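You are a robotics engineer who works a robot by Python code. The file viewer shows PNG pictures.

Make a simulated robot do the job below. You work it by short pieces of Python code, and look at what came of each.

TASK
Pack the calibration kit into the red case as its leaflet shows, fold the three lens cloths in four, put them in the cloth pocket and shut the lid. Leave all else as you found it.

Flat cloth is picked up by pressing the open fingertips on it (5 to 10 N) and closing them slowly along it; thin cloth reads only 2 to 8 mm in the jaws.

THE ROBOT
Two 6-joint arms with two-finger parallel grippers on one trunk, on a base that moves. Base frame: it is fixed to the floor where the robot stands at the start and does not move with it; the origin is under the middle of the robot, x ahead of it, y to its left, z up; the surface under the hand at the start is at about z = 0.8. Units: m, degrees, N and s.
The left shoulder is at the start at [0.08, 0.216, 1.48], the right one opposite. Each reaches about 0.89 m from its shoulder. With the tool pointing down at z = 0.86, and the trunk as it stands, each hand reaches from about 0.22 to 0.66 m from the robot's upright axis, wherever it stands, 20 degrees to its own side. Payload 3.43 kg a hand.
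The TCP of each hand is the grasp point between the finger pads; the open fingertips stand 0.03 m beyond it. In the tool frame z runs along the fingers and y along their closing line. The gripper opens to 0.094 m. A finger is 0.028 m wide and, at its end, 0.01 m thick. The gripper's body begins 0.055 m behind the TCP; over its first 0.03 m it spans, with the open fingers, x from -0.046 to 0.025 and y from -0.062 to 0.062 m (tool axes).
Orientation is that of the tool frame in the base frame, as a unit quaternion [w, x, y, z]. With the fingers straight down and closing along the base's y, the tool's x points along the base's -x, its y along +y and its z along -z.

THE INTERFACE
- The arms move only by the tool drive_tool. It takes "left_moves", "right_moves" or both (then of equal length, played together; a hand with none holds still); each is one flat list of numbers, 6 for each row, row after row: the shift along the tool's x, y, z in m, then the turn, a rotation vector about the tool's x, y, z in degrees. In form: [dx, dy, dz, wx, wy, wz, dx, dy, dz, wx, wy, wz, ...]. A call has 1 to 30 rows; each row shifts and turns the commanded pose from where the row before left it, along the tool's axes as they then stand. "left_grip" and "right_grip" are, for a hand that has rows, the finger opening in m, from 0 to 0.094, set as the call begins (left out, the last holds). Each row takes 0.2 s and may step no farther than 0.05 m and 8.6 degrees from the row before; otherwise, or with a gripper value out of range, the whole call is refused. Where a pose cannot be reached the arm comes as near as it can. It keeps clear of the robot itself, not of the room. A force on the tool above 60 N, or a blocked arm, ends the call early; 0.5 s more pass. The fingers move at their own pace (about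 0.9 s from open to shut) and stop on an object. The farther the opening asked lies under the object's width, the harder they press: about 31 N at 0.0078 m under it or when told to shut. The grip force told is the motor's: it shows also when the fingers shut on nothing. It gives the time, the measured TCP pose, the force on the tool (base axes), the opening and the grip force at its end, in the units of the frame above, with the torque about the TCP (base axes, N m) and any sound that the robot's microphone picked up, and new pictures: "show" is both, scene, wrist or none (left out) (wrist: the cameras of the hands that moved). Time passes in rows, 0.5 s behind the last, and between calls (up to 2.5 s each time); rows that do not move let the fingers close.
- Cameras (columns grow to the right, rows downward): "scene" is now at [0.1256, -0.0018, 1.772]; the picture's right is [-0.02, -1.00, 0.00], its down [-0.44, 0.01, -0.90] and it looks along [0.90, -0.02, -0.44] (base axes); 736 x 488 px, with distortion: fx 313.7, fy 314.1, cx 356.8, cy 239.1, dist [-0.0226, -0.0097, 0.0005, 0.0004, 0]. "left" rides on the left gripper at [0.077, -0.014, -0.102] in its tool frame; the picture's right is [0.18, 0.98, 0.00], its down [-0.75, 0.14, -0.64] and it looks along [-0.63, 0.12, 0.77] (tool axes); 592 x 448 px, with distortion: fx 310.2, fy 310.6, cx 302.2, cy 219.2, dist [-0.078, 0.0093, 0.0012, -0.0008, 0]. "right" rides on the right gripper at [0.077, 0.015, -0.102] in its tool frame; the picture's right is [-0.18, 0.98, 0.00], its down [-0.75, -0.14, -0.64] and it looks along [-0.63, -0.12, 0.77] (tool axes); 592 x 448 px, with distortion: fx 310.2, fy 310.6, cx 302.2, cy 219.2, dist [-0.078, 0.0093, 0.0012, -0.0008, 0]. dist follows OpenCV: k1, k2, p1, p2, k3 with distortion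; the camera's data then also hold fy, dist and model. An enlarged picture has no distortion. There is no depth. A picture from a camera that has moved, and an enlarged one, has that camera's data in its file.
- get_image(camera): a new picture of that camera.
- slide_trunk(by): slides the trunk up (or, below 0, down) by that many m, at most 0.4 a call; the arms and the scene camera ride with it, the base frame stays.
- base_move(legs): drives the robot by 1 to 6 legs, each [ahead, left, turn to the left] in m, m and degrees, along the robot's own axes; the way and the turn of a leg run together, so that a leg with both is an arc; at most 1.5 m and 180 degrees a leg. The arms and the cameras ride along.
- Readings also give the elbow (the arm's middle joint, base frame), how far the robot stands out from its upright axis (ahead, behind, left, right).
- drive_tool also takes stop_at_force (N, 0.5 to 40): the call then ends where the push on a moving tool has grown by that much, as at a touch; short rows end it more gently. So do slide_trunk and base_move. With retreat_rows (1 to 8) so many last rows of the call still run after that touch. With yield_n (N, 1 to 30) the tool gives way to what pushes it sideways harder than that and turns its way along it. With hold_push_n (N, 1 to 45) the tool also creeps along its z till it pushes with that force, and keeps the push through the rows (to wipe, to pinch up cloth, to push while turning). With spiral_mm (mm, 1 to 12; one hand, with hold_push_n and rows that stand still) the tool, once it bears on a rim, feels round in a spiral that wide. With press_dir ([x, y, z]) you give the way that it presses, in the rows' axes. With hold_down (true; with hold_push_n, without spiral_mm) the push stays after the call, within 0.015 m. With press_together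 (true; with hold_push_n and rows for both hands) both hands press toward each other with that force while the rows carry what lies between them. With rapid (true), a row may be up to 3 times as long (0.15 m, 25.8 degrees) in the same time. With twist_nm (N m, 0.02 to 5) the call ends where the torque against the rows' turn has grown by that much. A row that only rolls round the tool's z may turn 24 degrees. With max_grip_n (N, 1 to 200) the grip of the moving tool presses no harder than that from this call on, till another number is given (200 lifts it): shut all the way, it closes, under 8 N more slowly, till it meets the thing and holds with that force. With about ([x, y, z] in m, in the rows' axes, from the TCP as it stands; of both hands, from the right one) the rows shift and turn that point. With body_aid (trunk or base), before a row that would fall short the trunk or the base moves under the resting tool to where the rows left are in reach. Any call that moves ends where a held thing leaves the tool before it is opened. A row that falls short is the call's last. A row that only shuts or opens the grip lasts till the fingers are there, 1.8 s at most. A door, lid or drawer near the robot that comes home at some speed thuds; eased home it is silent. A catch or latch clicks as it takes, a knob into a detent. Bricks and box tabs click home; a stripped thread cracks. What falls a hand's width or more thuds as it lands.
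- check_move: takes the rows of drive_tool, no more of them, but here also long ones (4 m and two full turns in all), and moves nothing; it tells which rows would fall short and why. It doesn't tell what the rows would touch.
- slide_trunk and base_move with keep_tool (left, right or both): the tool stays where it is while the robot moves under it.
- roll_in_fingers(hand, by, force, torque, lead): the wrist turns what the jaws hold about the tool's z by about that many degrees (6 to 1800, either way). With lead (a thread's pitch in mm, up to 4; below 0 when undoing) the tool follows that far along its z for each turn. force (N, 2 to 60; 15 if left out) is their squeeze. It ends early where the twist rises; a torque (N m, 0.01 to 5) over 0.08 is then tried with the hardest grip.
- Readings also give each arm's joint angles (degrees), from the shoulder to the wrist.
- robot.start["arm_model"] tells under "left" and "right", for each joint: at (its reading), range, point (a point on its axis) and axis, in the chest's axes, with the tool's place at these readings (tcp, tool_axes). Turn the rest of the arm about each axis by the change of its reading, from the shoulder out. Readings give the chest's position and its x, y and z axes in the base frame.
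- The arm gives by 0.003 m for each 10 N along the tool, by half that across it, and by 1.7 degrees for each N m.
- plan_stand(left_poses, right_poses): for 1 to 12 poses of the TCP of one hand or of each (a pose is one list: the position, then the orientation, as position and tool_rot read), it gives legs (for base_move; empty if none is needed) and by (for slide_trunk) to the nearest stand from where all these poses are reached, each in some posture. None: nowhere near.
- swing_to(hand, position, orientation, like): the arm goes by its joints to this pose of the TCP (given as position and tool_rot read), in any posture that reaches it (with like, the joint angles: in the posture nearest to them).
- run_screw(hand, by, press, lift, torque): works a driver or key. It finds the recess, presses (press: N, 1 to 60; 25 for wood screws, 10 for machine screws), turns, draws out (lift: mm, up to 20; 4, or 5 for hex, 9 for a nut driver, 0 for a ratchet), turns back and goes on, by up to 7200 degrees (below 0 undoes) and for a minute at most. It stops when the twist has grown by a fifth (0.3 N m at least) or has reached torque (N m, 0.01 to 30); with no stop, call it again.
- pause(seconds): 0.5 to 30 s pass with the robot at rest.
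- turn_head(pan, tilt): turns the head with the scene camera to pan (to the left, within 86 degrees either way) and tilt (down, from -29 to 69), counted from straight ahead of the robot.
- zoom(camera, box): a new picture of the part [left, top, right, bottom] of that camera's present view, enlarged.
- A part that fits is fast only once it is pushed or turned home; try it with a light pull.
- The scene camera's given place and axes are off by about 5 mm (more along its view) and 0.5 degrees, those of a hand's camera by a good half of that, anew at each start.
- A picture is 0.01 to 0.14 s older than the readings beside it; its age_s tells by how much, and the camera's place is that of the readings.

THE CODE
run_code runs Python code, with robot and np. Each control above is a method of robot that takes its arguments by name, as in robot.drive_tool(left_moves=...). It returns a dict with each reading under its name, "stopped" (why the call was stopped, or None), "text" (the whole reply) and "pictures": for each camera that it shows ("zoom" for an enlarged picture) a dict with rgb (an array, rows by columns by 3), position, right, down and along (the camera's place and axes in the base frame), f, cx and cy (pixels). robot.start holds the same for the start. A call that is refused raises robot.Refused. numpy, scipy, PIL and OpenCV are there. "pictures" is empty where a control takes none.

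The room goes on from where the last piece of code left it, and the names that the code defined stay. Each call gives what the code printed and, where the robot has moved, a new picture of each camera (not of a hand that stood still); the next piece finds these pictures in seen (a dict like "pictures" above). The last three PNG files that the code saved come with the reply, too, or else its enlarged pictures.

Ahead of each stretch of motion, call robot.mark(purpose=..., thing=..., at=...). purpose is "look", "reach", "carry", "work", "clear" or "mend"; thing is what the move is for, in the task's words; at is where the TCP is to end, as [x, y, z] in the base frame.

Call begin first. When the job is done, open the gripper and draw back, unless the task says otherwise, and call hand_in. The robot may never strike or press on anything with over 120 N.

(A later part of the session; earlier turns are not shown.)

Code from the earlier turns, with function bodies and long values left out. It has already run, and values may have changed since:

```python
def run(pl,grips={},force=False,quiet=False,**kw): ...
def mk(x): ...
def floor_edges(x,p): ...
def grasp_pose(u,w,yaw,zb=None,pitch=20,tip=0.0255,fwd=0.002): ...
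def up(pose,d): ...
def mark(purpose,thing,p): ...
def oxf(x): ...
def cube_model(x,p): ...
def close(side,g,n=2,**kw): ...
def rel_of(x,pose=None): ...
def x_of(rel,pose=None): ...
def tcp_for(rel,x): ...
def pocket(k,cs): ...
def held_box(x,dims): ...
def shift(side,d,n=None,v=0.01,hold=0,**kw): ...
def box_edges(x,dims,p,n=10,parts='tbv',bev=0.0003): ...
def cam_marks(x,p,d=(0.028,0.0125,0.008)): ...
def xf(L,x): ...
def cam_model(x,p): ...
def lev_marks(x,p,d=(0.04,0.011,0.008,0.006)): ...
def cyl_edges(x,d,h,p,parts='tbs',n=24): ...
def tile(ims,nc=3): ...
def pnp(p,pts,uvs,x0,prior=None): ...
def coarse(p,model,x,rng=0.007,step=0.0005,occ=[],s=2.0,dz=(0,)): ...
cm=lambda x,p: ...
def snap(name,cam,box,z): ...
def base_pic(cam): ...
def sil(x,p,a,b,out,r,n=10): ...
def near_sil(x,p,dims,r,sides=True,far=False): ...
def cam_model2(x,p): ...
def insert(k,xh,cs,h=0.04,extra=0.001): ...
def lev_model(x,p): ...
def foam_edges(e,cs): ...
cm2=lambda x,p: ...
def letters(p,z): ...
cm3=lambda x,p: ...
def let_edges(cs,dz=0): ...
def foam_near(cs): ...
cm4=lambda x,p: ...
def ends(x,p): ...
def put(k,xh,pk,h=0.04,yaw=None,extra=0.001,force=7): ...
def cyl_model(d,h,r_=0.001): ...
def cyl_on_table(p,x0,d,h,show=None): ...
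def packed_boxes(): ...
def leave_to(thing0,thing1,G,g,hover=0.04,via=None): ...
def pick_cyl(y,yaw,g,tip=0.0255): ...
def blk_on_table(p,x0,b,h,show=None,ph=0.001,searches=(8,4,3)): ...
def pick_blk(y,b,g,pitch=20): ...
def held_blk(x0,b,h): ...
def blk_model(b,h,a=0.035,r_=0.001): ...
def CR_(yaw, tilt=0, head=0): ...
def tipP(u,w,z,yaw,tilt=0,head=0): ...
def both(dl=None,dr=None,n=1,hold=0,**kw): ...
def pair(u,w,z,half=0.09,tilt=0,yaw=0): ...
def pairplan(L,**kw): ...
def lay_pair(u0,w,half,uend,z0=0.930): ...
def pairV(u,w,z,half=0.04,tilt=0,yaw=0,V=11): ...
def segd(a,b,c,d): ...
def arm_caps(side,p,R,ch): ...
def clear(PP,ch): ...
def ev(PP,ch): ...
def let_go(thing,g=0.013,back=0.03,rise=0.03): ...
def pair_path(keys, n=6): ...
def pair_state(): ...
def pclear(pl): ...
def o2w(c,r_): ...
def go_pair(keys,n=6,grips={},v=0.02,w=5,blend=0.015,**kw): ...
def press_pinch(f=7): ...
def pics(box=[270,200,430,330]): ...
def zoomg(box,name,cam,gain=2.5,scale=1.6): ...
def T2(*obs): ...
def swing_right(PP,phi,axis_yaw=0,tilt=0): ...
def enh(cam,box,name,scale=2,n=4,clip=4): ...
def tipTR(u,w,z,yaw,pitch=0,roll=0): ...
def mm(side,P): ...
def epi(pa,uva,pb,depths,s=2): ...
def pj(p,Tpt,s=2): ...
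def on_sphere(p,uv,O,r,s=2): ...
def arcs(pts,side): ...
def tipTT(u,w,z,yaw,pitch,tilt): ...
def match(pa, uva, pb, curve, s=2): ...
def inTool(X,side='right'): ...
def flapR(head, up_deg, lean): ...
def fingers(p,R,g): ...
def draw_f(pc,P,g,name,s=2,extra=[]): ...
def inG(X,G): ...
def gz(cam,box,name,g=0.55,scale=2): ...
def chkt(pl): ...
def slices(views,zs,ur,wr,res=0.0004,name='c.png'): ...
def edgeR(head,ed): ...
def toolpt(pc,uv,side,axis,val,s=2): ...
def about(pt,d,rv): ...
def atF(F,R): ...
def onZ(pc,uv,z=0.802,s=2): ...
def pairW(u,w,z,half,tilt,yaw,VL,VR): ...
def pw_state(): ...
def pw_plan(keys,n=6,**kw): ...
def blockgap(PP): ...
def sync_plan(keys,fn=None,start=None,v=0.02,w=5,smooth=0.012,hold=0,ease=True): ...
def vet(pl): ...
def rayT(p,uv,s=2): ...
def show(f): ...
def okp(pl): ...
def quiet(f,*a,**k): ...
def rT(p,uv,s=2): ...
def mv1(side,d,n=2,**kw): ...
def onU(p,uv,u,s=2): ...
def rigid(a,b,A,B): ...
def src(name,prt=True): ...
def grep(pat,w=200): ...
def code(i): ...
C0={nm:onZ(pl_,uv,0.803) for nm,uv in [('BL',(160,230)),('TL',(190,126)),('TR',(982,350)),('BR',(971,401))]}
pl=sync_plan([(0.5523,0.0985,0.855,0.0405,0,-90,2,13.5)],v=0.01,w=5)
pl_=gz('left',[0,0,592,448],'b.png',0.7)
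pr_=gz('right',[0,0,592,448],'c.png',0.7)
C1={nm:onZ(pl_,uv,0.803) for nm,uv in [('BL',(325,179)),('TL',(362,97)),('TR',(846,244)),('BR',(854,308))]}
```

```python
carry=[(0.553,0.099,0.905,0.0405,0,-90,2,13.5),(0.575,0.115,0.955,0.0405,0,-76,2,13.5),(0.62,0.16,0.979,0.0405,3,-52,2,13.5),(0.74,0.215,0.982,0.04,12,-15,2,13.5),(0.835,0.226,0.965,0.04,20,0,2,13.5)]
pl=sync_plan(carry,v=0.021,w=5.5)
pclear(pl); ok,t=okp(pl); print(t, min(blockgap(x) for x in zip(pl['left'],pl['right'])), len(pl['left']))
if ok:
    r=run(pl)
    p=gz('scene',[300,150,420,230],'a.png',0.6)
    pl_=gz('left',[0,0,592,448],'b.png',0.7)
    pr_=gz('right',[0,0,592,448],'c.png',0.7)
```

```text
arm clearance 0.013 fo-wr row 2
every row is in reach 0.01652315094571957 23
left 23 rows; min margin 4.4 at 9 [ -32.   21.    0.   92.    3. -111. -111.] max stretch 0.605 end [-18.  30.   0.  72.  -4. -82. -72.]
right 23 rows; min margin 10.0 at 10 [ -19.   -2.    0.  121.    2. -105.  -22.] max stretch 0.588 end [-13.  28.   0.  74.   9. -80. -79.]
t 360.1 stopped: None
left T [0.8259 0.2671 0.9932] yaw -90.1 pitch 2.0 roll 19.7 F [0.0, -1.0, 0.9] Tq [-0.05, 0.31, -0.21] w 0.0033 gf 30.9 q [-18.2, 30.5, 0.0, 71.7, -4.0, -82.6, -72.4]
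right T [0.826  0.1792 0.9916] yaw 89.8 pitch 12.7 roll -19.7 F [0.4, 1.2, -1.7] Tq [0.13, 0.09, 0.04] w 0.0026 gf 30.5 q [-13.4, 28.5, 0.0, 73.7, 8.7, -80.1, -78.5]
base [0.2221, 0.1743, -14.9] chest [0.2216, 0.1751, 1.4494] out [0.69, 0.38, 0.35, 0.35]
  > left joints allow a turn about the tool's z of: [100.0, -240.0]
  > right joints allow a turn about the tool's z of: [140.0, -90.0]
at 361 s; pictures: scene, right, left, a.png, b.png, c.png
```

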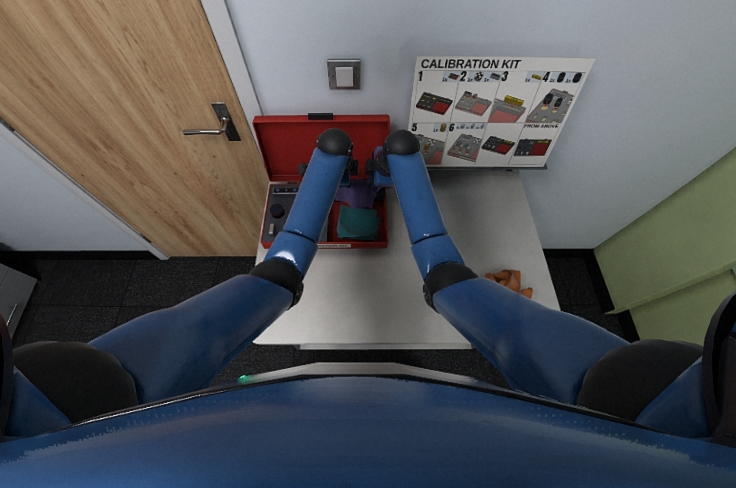

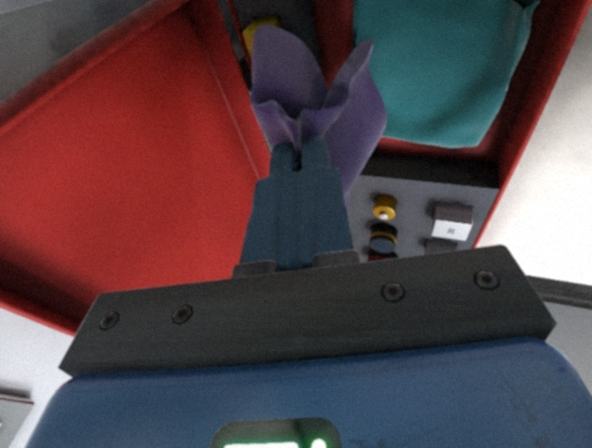

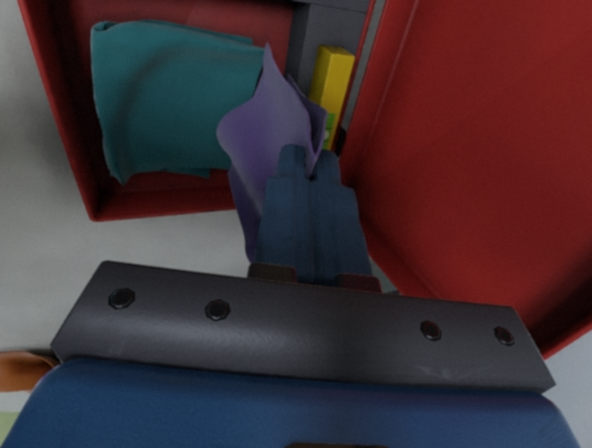

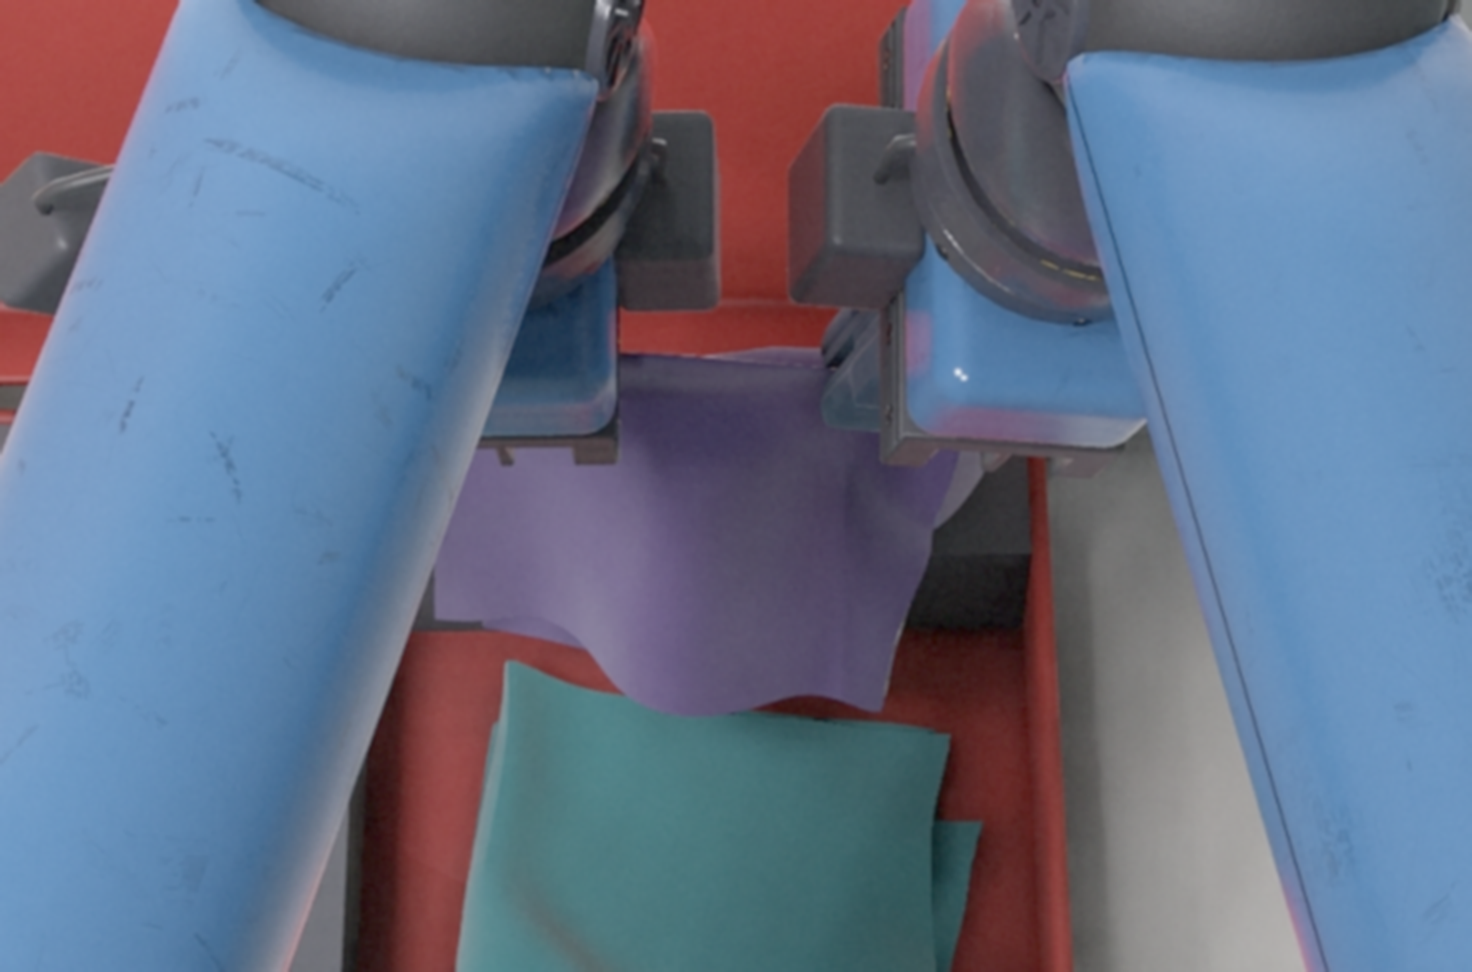

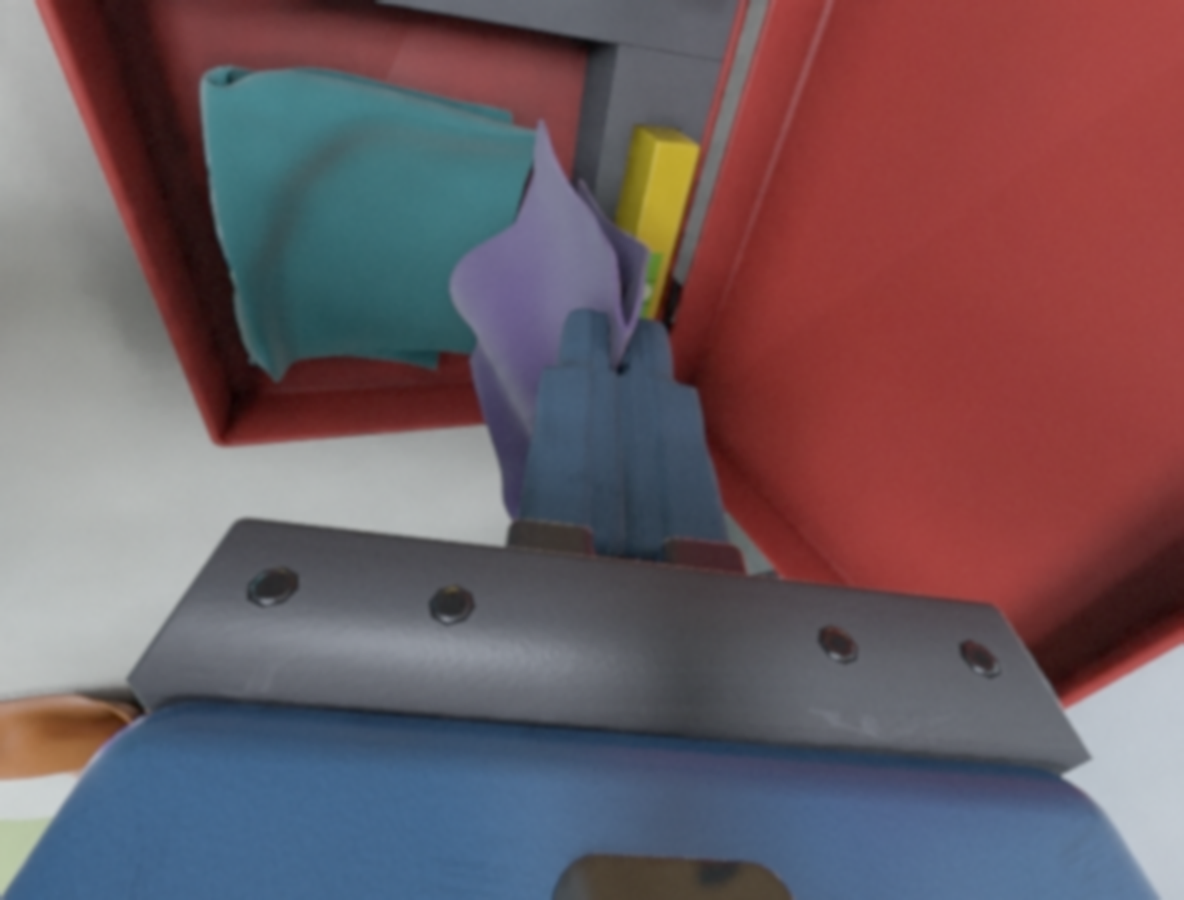

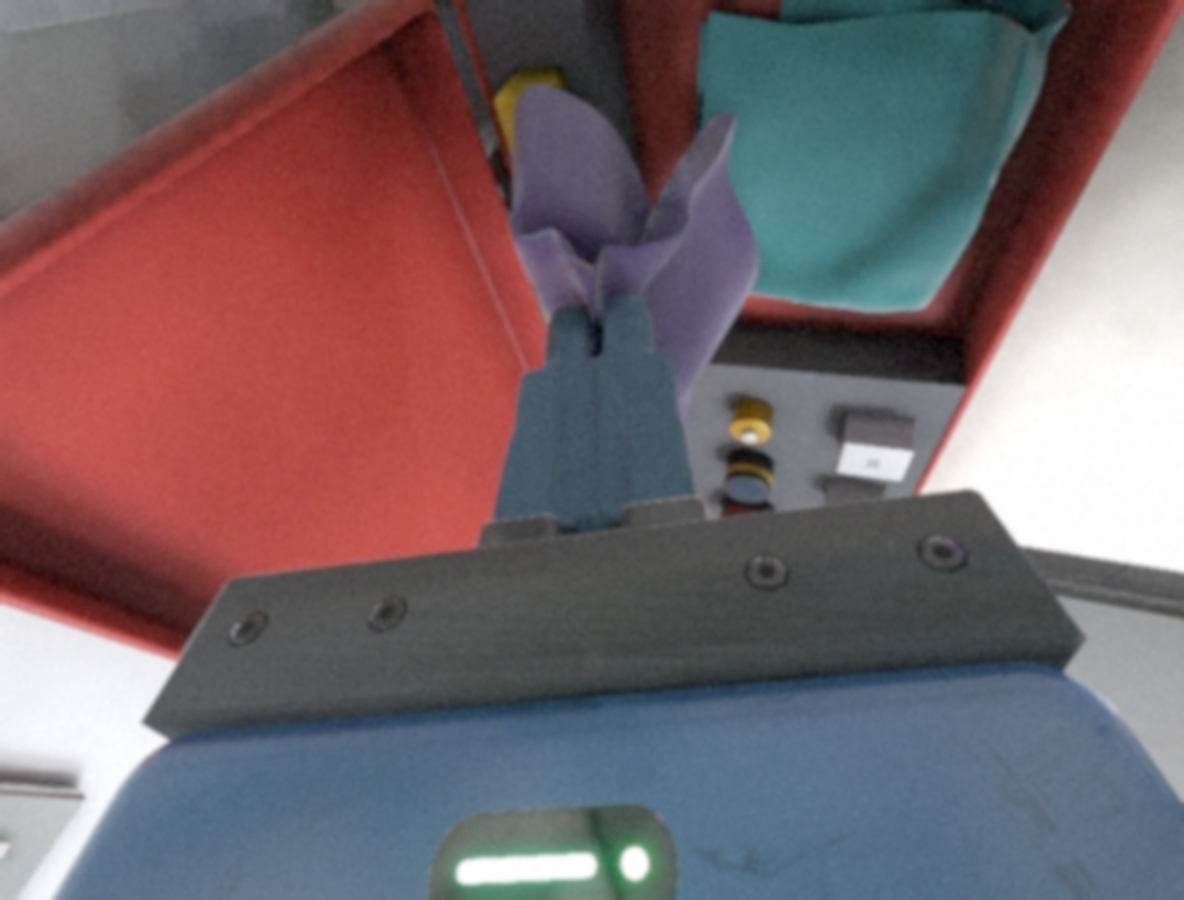

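```python
print('near L',T2((p,(435,618),2),(pl_,(542,120),2)))
print('near R',T2((p,(880,710),2),(pr_,(735,115),2)))
print('near R (left cam)',T2((pl_,(512,520),2),(pr_,(735,115),2)))
print('bulge',T2((p,(670,714),2),(pl_,(450,285),2)),T2((p,(690,716),2),(pr_,(757,265),2)))
for z in (0.855,0.87,0.885): print(z,'far R',np.round(onZ(pr_,(535,88),z),3),'far L',np.round(onZ(pl_,(583,182),z),3))
print(np.round(pw_state(),4))
```

```text
near L (array([0.8404, 0.2989, 0.8605]), array([0.3, 0.3]))
near R (array([0.8214, 0.1818, 0.8445]), array([0.1, 0.1]))
near R (left cam) (array([0.8176, 0.1482, 0.9205]), array([8.9, 8.9]))
bulge (array([0.8066, 0.2367, 0.866 ]), array([0.5, 0.5])) (array([0.8078, 0.2324, 0.8641]), array([1., 1.]))
0.855 far R [0.894 0.164 0.855] far L [0.862 0.277 0.855]
0.87 far R [0.887 0.158 0.87 ] far L [0.856 0.282 0.87 ]
0.885 far R [0.879 0.152 0.885] far L [0.851 0.286 0.885]
[ 0.8359  0.2261  0.9646  0.04   19.7527 -0.0128  1.9105 13.488 ]
at 361 s; pictures: none, as the robot has not moved
```

```python
w=0.228
k1=[(0.86,w,0.974,0.04,22,0,2,13.5),(0.881,w,0.970,0.04,23,0,2,13.5),(0.881,w,0.945,0.04,23,0,2,13.5),(0.868,w,0.923,0.04,23,0,2,13.5)]
k2=[(0.835,w,0.908,0.04,24,0,2,13.5),(0.795,w,0.888,0.04,27,0,2,13.5),(0.764,w,0.857,0.04,31,0,2,13.5),(0.750,w,0.836,0.04,33,0,2,13.5)]
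plall=sync_plan(k1+k2,v=0.014,w=4,smooth=0.006); print(okp(plall)); pclear(plall)
pl=sync_plan(k1,v=0.012,w=4,smooth=0.006)
r=run(pl)
p=gz('scene',[300,150,420,230],'a.png',0.6)
pl_=gz('left',[0,0,592,448],'b.png',0.7)
pr_=gz('right',[0,0,592,448],'c.png',0.7)
```

```text
(True, 'every row is in reach')
arm clearance 0.031 wr-wr row 0
left 10 rows; min margin 33.1 at 0 [-18.  31.   0.  71.  -4. -82. -72.] max stretch 0.634 end [-17.  34.   0.  57.  -5. -68. -72.]
right 10 rows; min margin 35.5 at 0 [-13.  29.   0.  73.   9. -79. -79.] max stretch 0.629 end [-13.  32.   0.  59.   9. -66. -81.]
t 363.5 stopped: None
left T [0.8555 0.2688 0.95  ] yaw -89.9 pitch 2.0 roll 23.0 F [0.5, -1.0, 1.5] Tq [0.15, 0.33, -0.2] w 0.0033 gf 31.5 q [-17.4, 34.1, 0.0, 57.0, -5.0, -68.5, -72.1]
right T [0.8559 0.1811 0.9497] yaw 90.1 pitch 12.3 roll -22.8 F [2.6, 0.5, -1.1] Tq [0.09, 0.4, 0.17] w 0.0026 gf 31.5 q [-13.1, 32.4, 0.0, 58.9, 8.8, -66.5, -81.5]
base [0.2221, 0.1743, -14.9] chest [0.2211, 0.1752, 1.4494] out [0.71, 0.38, 0.35, 0.35]
  > left joints allow a turn about the tool's z of: [100.0, -240.0]
  > right joints allow a turn about the tool's z of: [140.0, -90.0]
at 364 s; pictures: scene, right, left, a.png, b.png, c.png
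```

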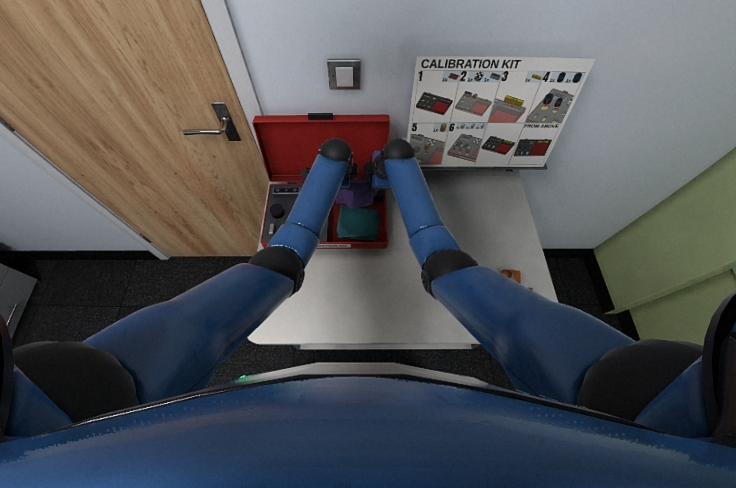

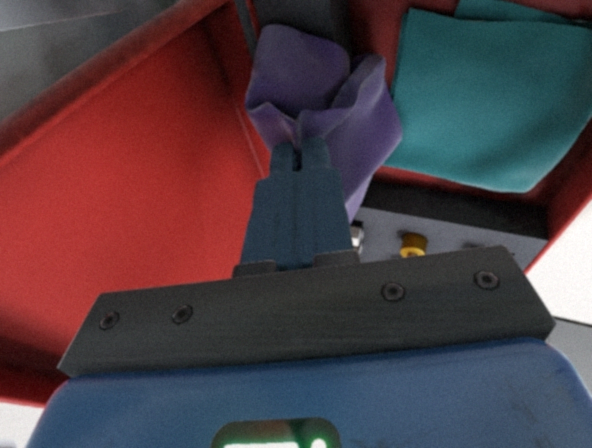

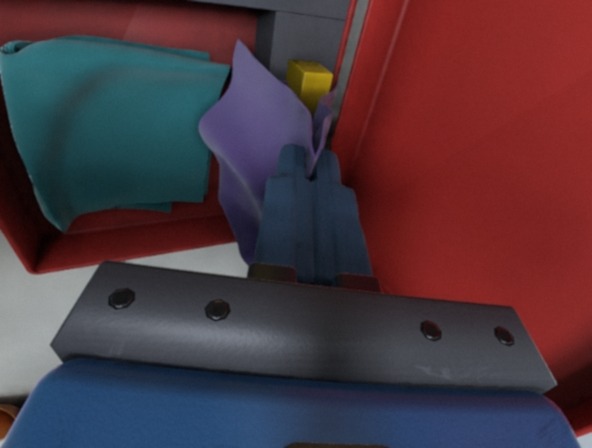

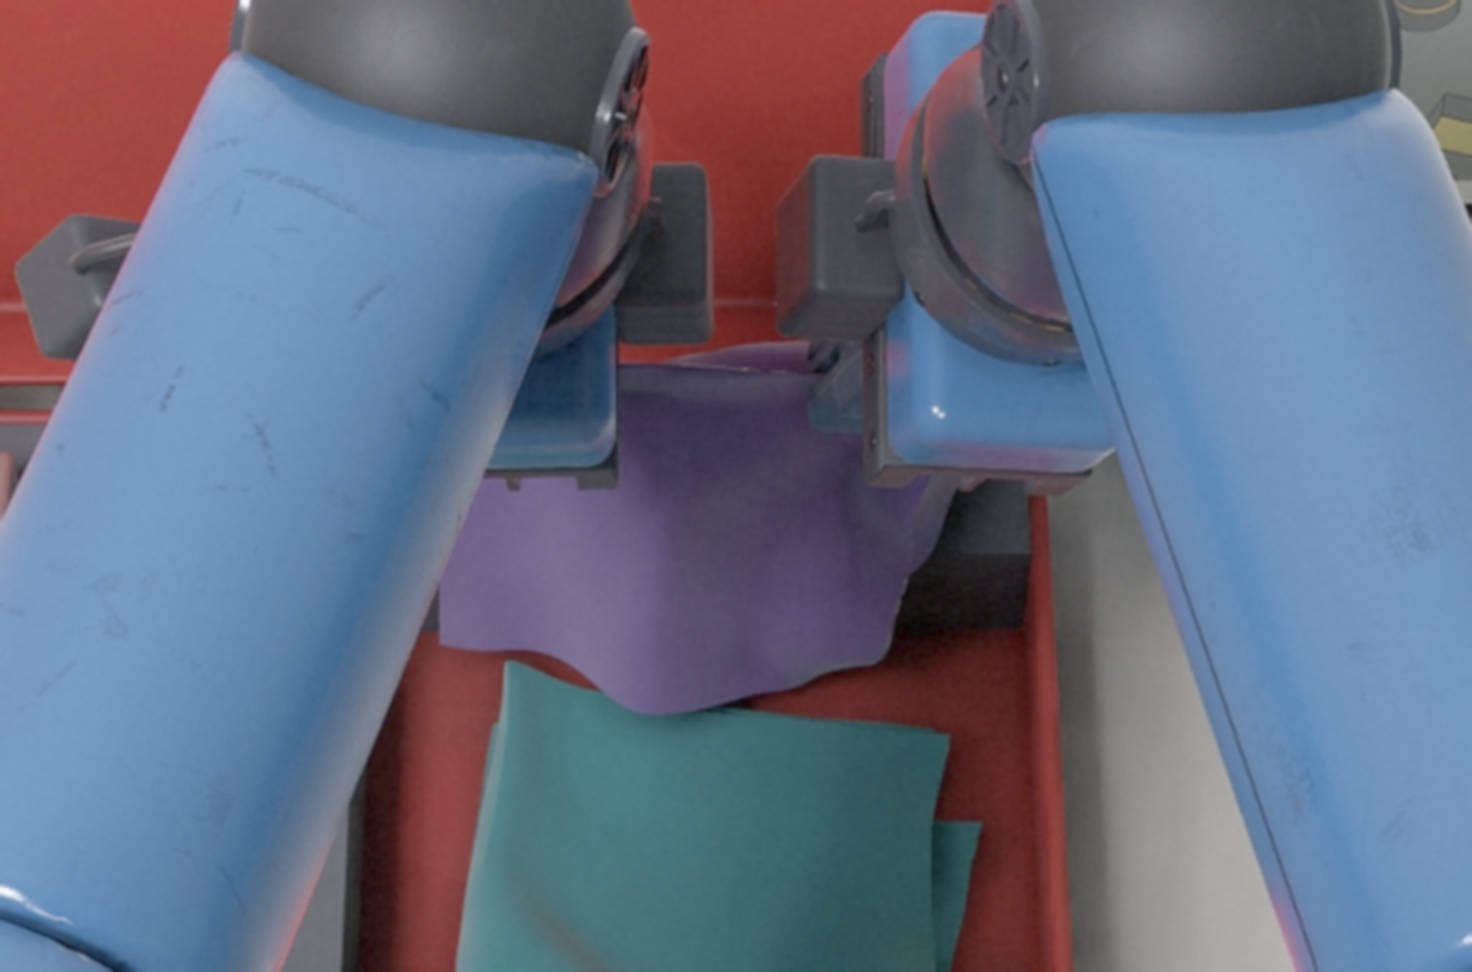

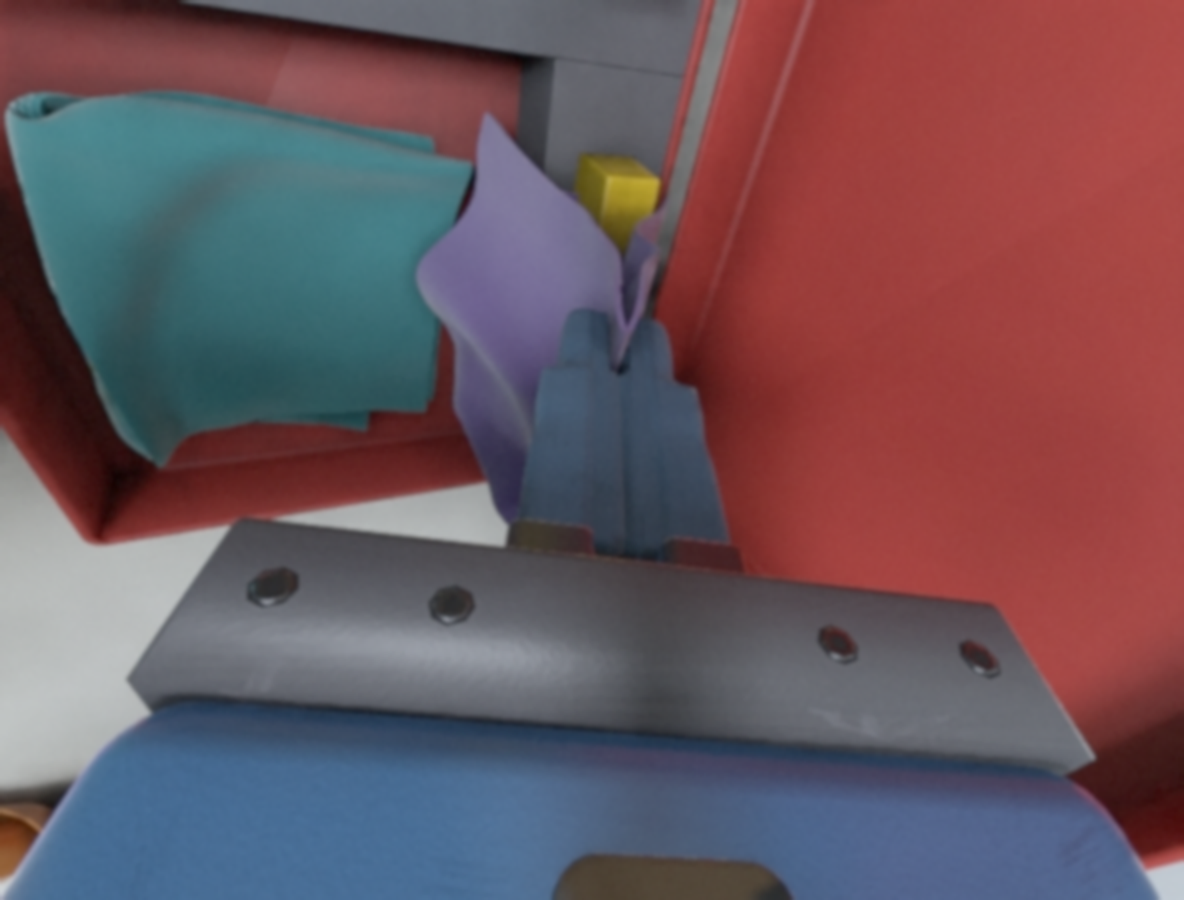

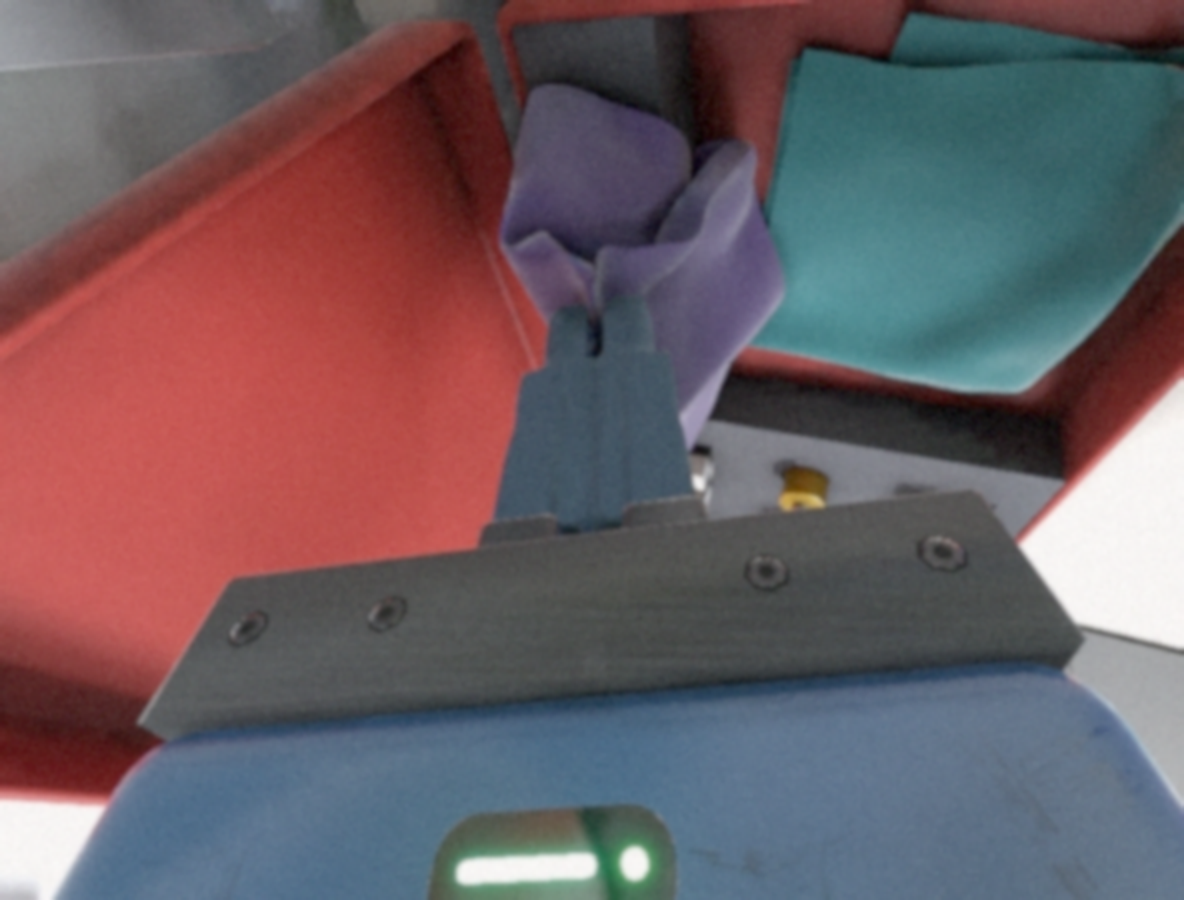

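```python
k2=[(0.864,w,0.911,0.04,23,0,2,13.5),(0.836,w,0.902,0.04,24,0,2,13.5),(0.795,w,0.885,0.04,27,0,2,13.5),(0.764,w,0.857,0.04,31,0,2,13.5),(0.750,w,0.838,0.04,33,0,2,13.5)]
pl=sync_plan(k2,v=0.012,w=4,smooth=0.006)
r=run(pl)
p=gz('scene',[300,170,420,250],'a.png',0.6)
pl_=gz('left',[0,0,592,448],'b.png',0.7)
pr_=gz('right',[0,0,592,448],'c.png',0.7)
```

```text
left 15 rows; min margin 47.0 at 3 [-18.  28.   0.  63.  -6. -68. -71.] max stretch 0.635 end [-24.   9.   0.  76. -13. -55. -62.]
right 15 rows; min margin 49.5 at 0 [-13.  32.   0.  58.   9. -65. -82.] max stretch 0.630 end [-18.   7.   0.  77.   4. -50. -78.]
t 367.1 stopped: None
left T [0.7339 0.2684 0.8634] yaw -89.8 pitch 1.9 roll 33.1 F [-0.9, -1.4, 1.0] Tq [0.05, 0.25, -0.08] w 0.0033 gf 30.4 q [-23.9, 9.2, 0.0, 76.2, -13.3, -54.6, -61.8]
right T [0.7342 0.1799 0.8622] yaw 90.2 pitch 11.4 roll -32.9 F [2.9, 1.1, -0.4] Tq [0.18, 0.51, 0.25] w 0.0026 gf 30.7 q [-17.8, 7.4, 0.0, 77.5, 4.9, -49.9, -78.4]
base [0.2221, 0.1743, -14.9] chest [0.2211, 0.1752, 1.4494] out [0.59, 0.38, 0.35, 0.35]
  > left joints allow a turn about the tool's z of: [110.0, -230.0]
  > right joints allow a turn about the tool's z of: [140.0, -90.0]
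at 367 s; pictures: scene, right, left, a.png, b.png, c.png
```

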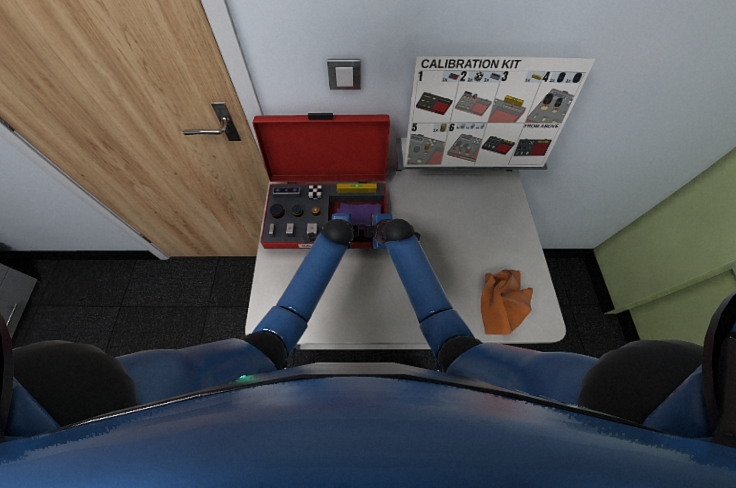

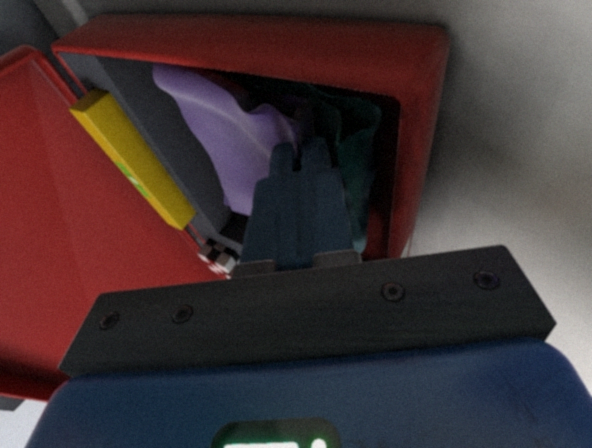

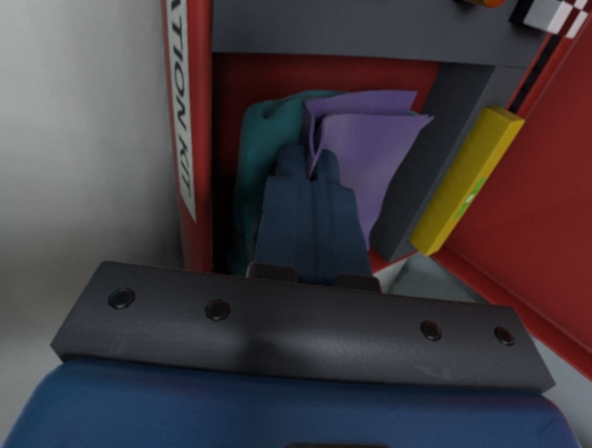

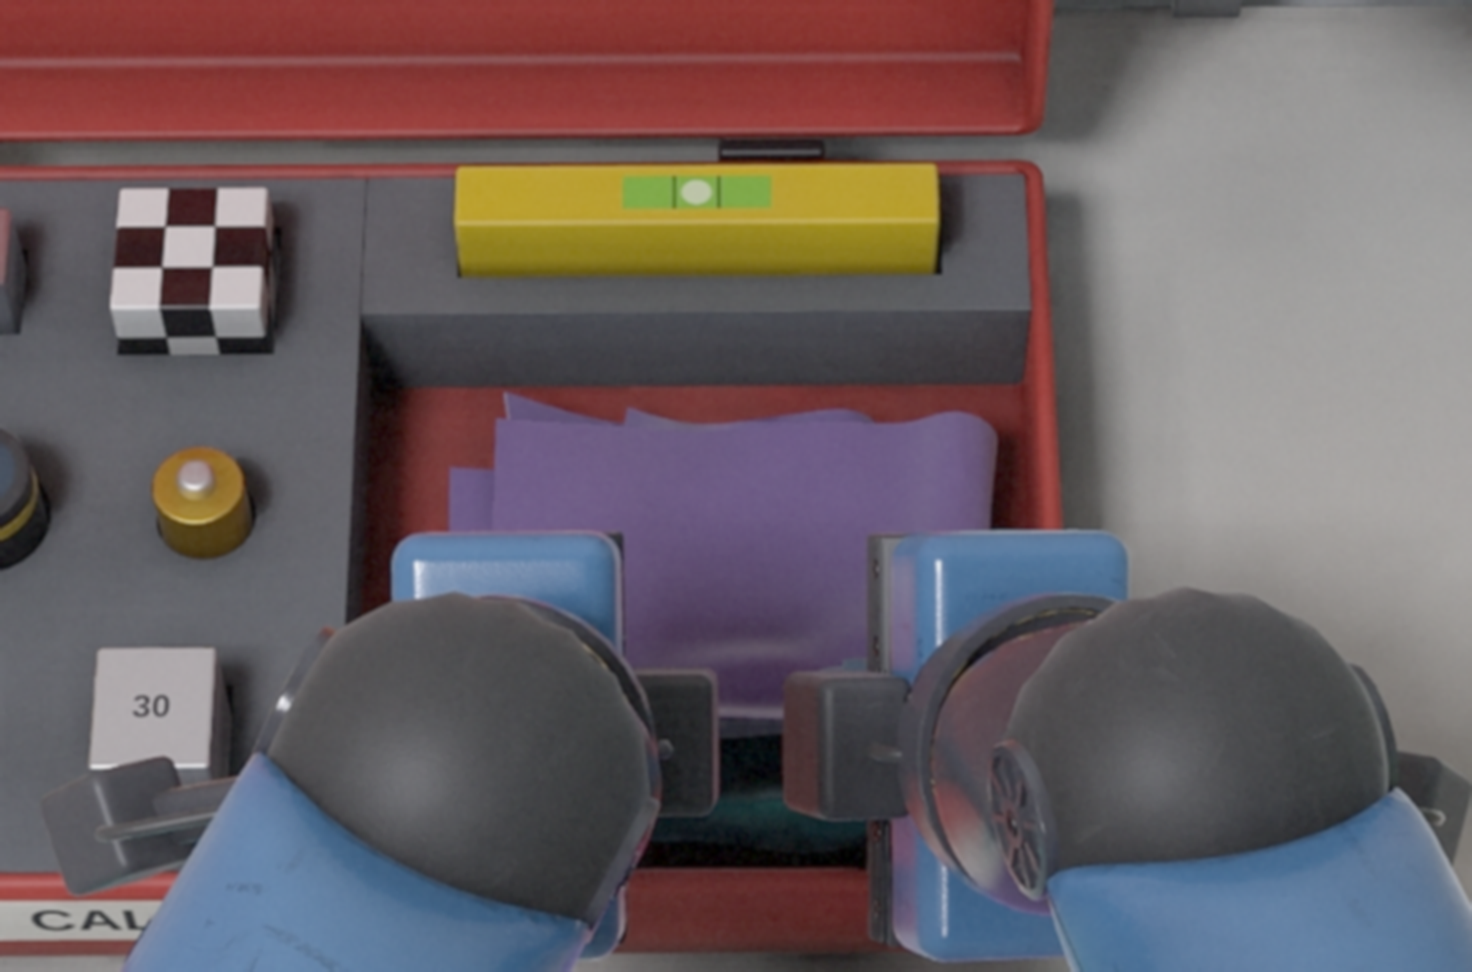

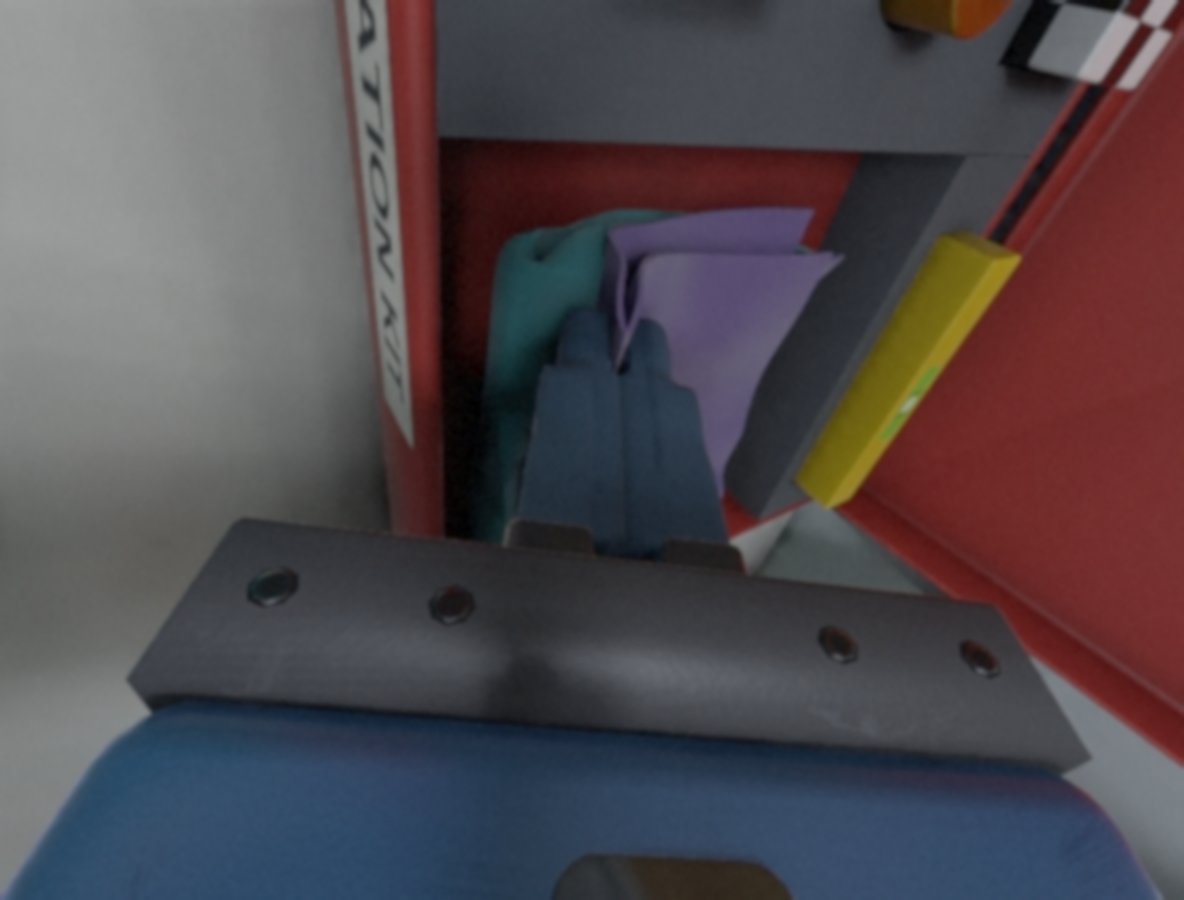

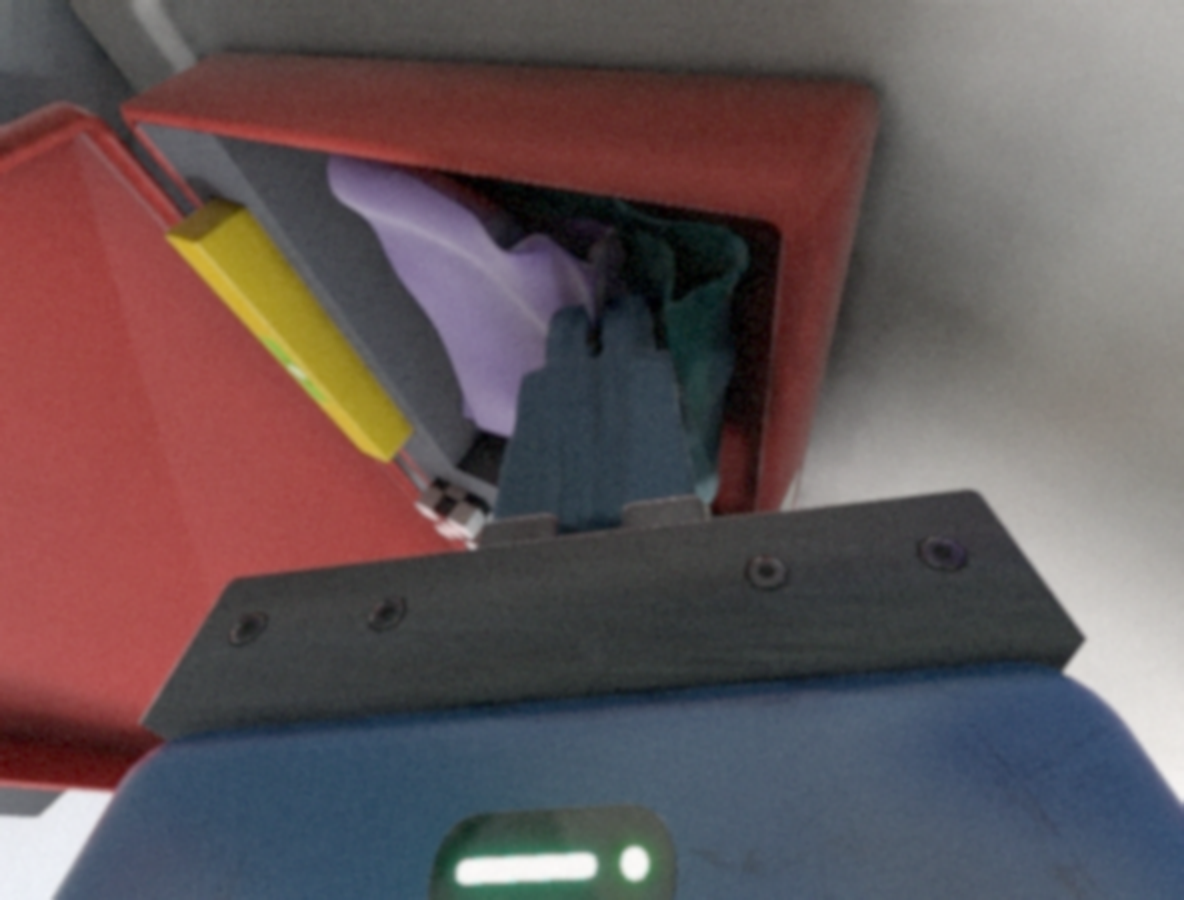

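```python
pz=enh('scene',[330,196,386,214],'a.png',clip=3)
pz2=enh('left',[350,90,450,200],'b.png',clip=3)
pz3=enh('right',[140,50,320,240],'c.png',clip=3)
for uv in [(450,468),(497,420),(505,393),(628,408),(850,410),(975,412)]: print(uv,[np.round(onZ(p,uv,z),3) for z in (0.815,0.825)])
print(T2((p,(450,468),2),(pl_,(813,210),2)),T2((p,(497,420),2),(pl_,(833,253),2)),T2((p,(505,393),2),(pl_,(844,256),2)),T2((p,(965,412),2),(pr_,(330,175),2)))
```

```text
(450, 468) [array([0.841, 0.298, 0.815]), array([0.834, 0.297, 0.825])]
(497, 420) [array([0.857, 0.285, 0.815]), array([0.85 , 0.285, 0.825])]
(505, 393) [array([0.866, 0.283, 0.815]), array([0.859, 0.283, 0.825])]
(628, 408) [array([0.86 , 0.249, 0.815]), array([0.854, 0.249, 0.825])]
(850, 410) [array([0.859, 0.188, 0.815]), array([0.853, 0.188, 0.825])]
(975, 412) [array([0.858, 0.154, 0.815]), array([0.852, 0.154, 0.825])]
(array([0.838 , 0.2978, 0.8199]), array([0.4, 0.4])) (array([0.8489, 0.2851, 0.8271]), array([0.7, 0.7])) (array([0.8581, 0.283 , 0.8264]), array([0.5, 0.5])) (array([0.8512, 0.1565, 0.8274]), array([1.2, 1.2]))
at 367 s; pictures: a.png, b.png, c.png
```

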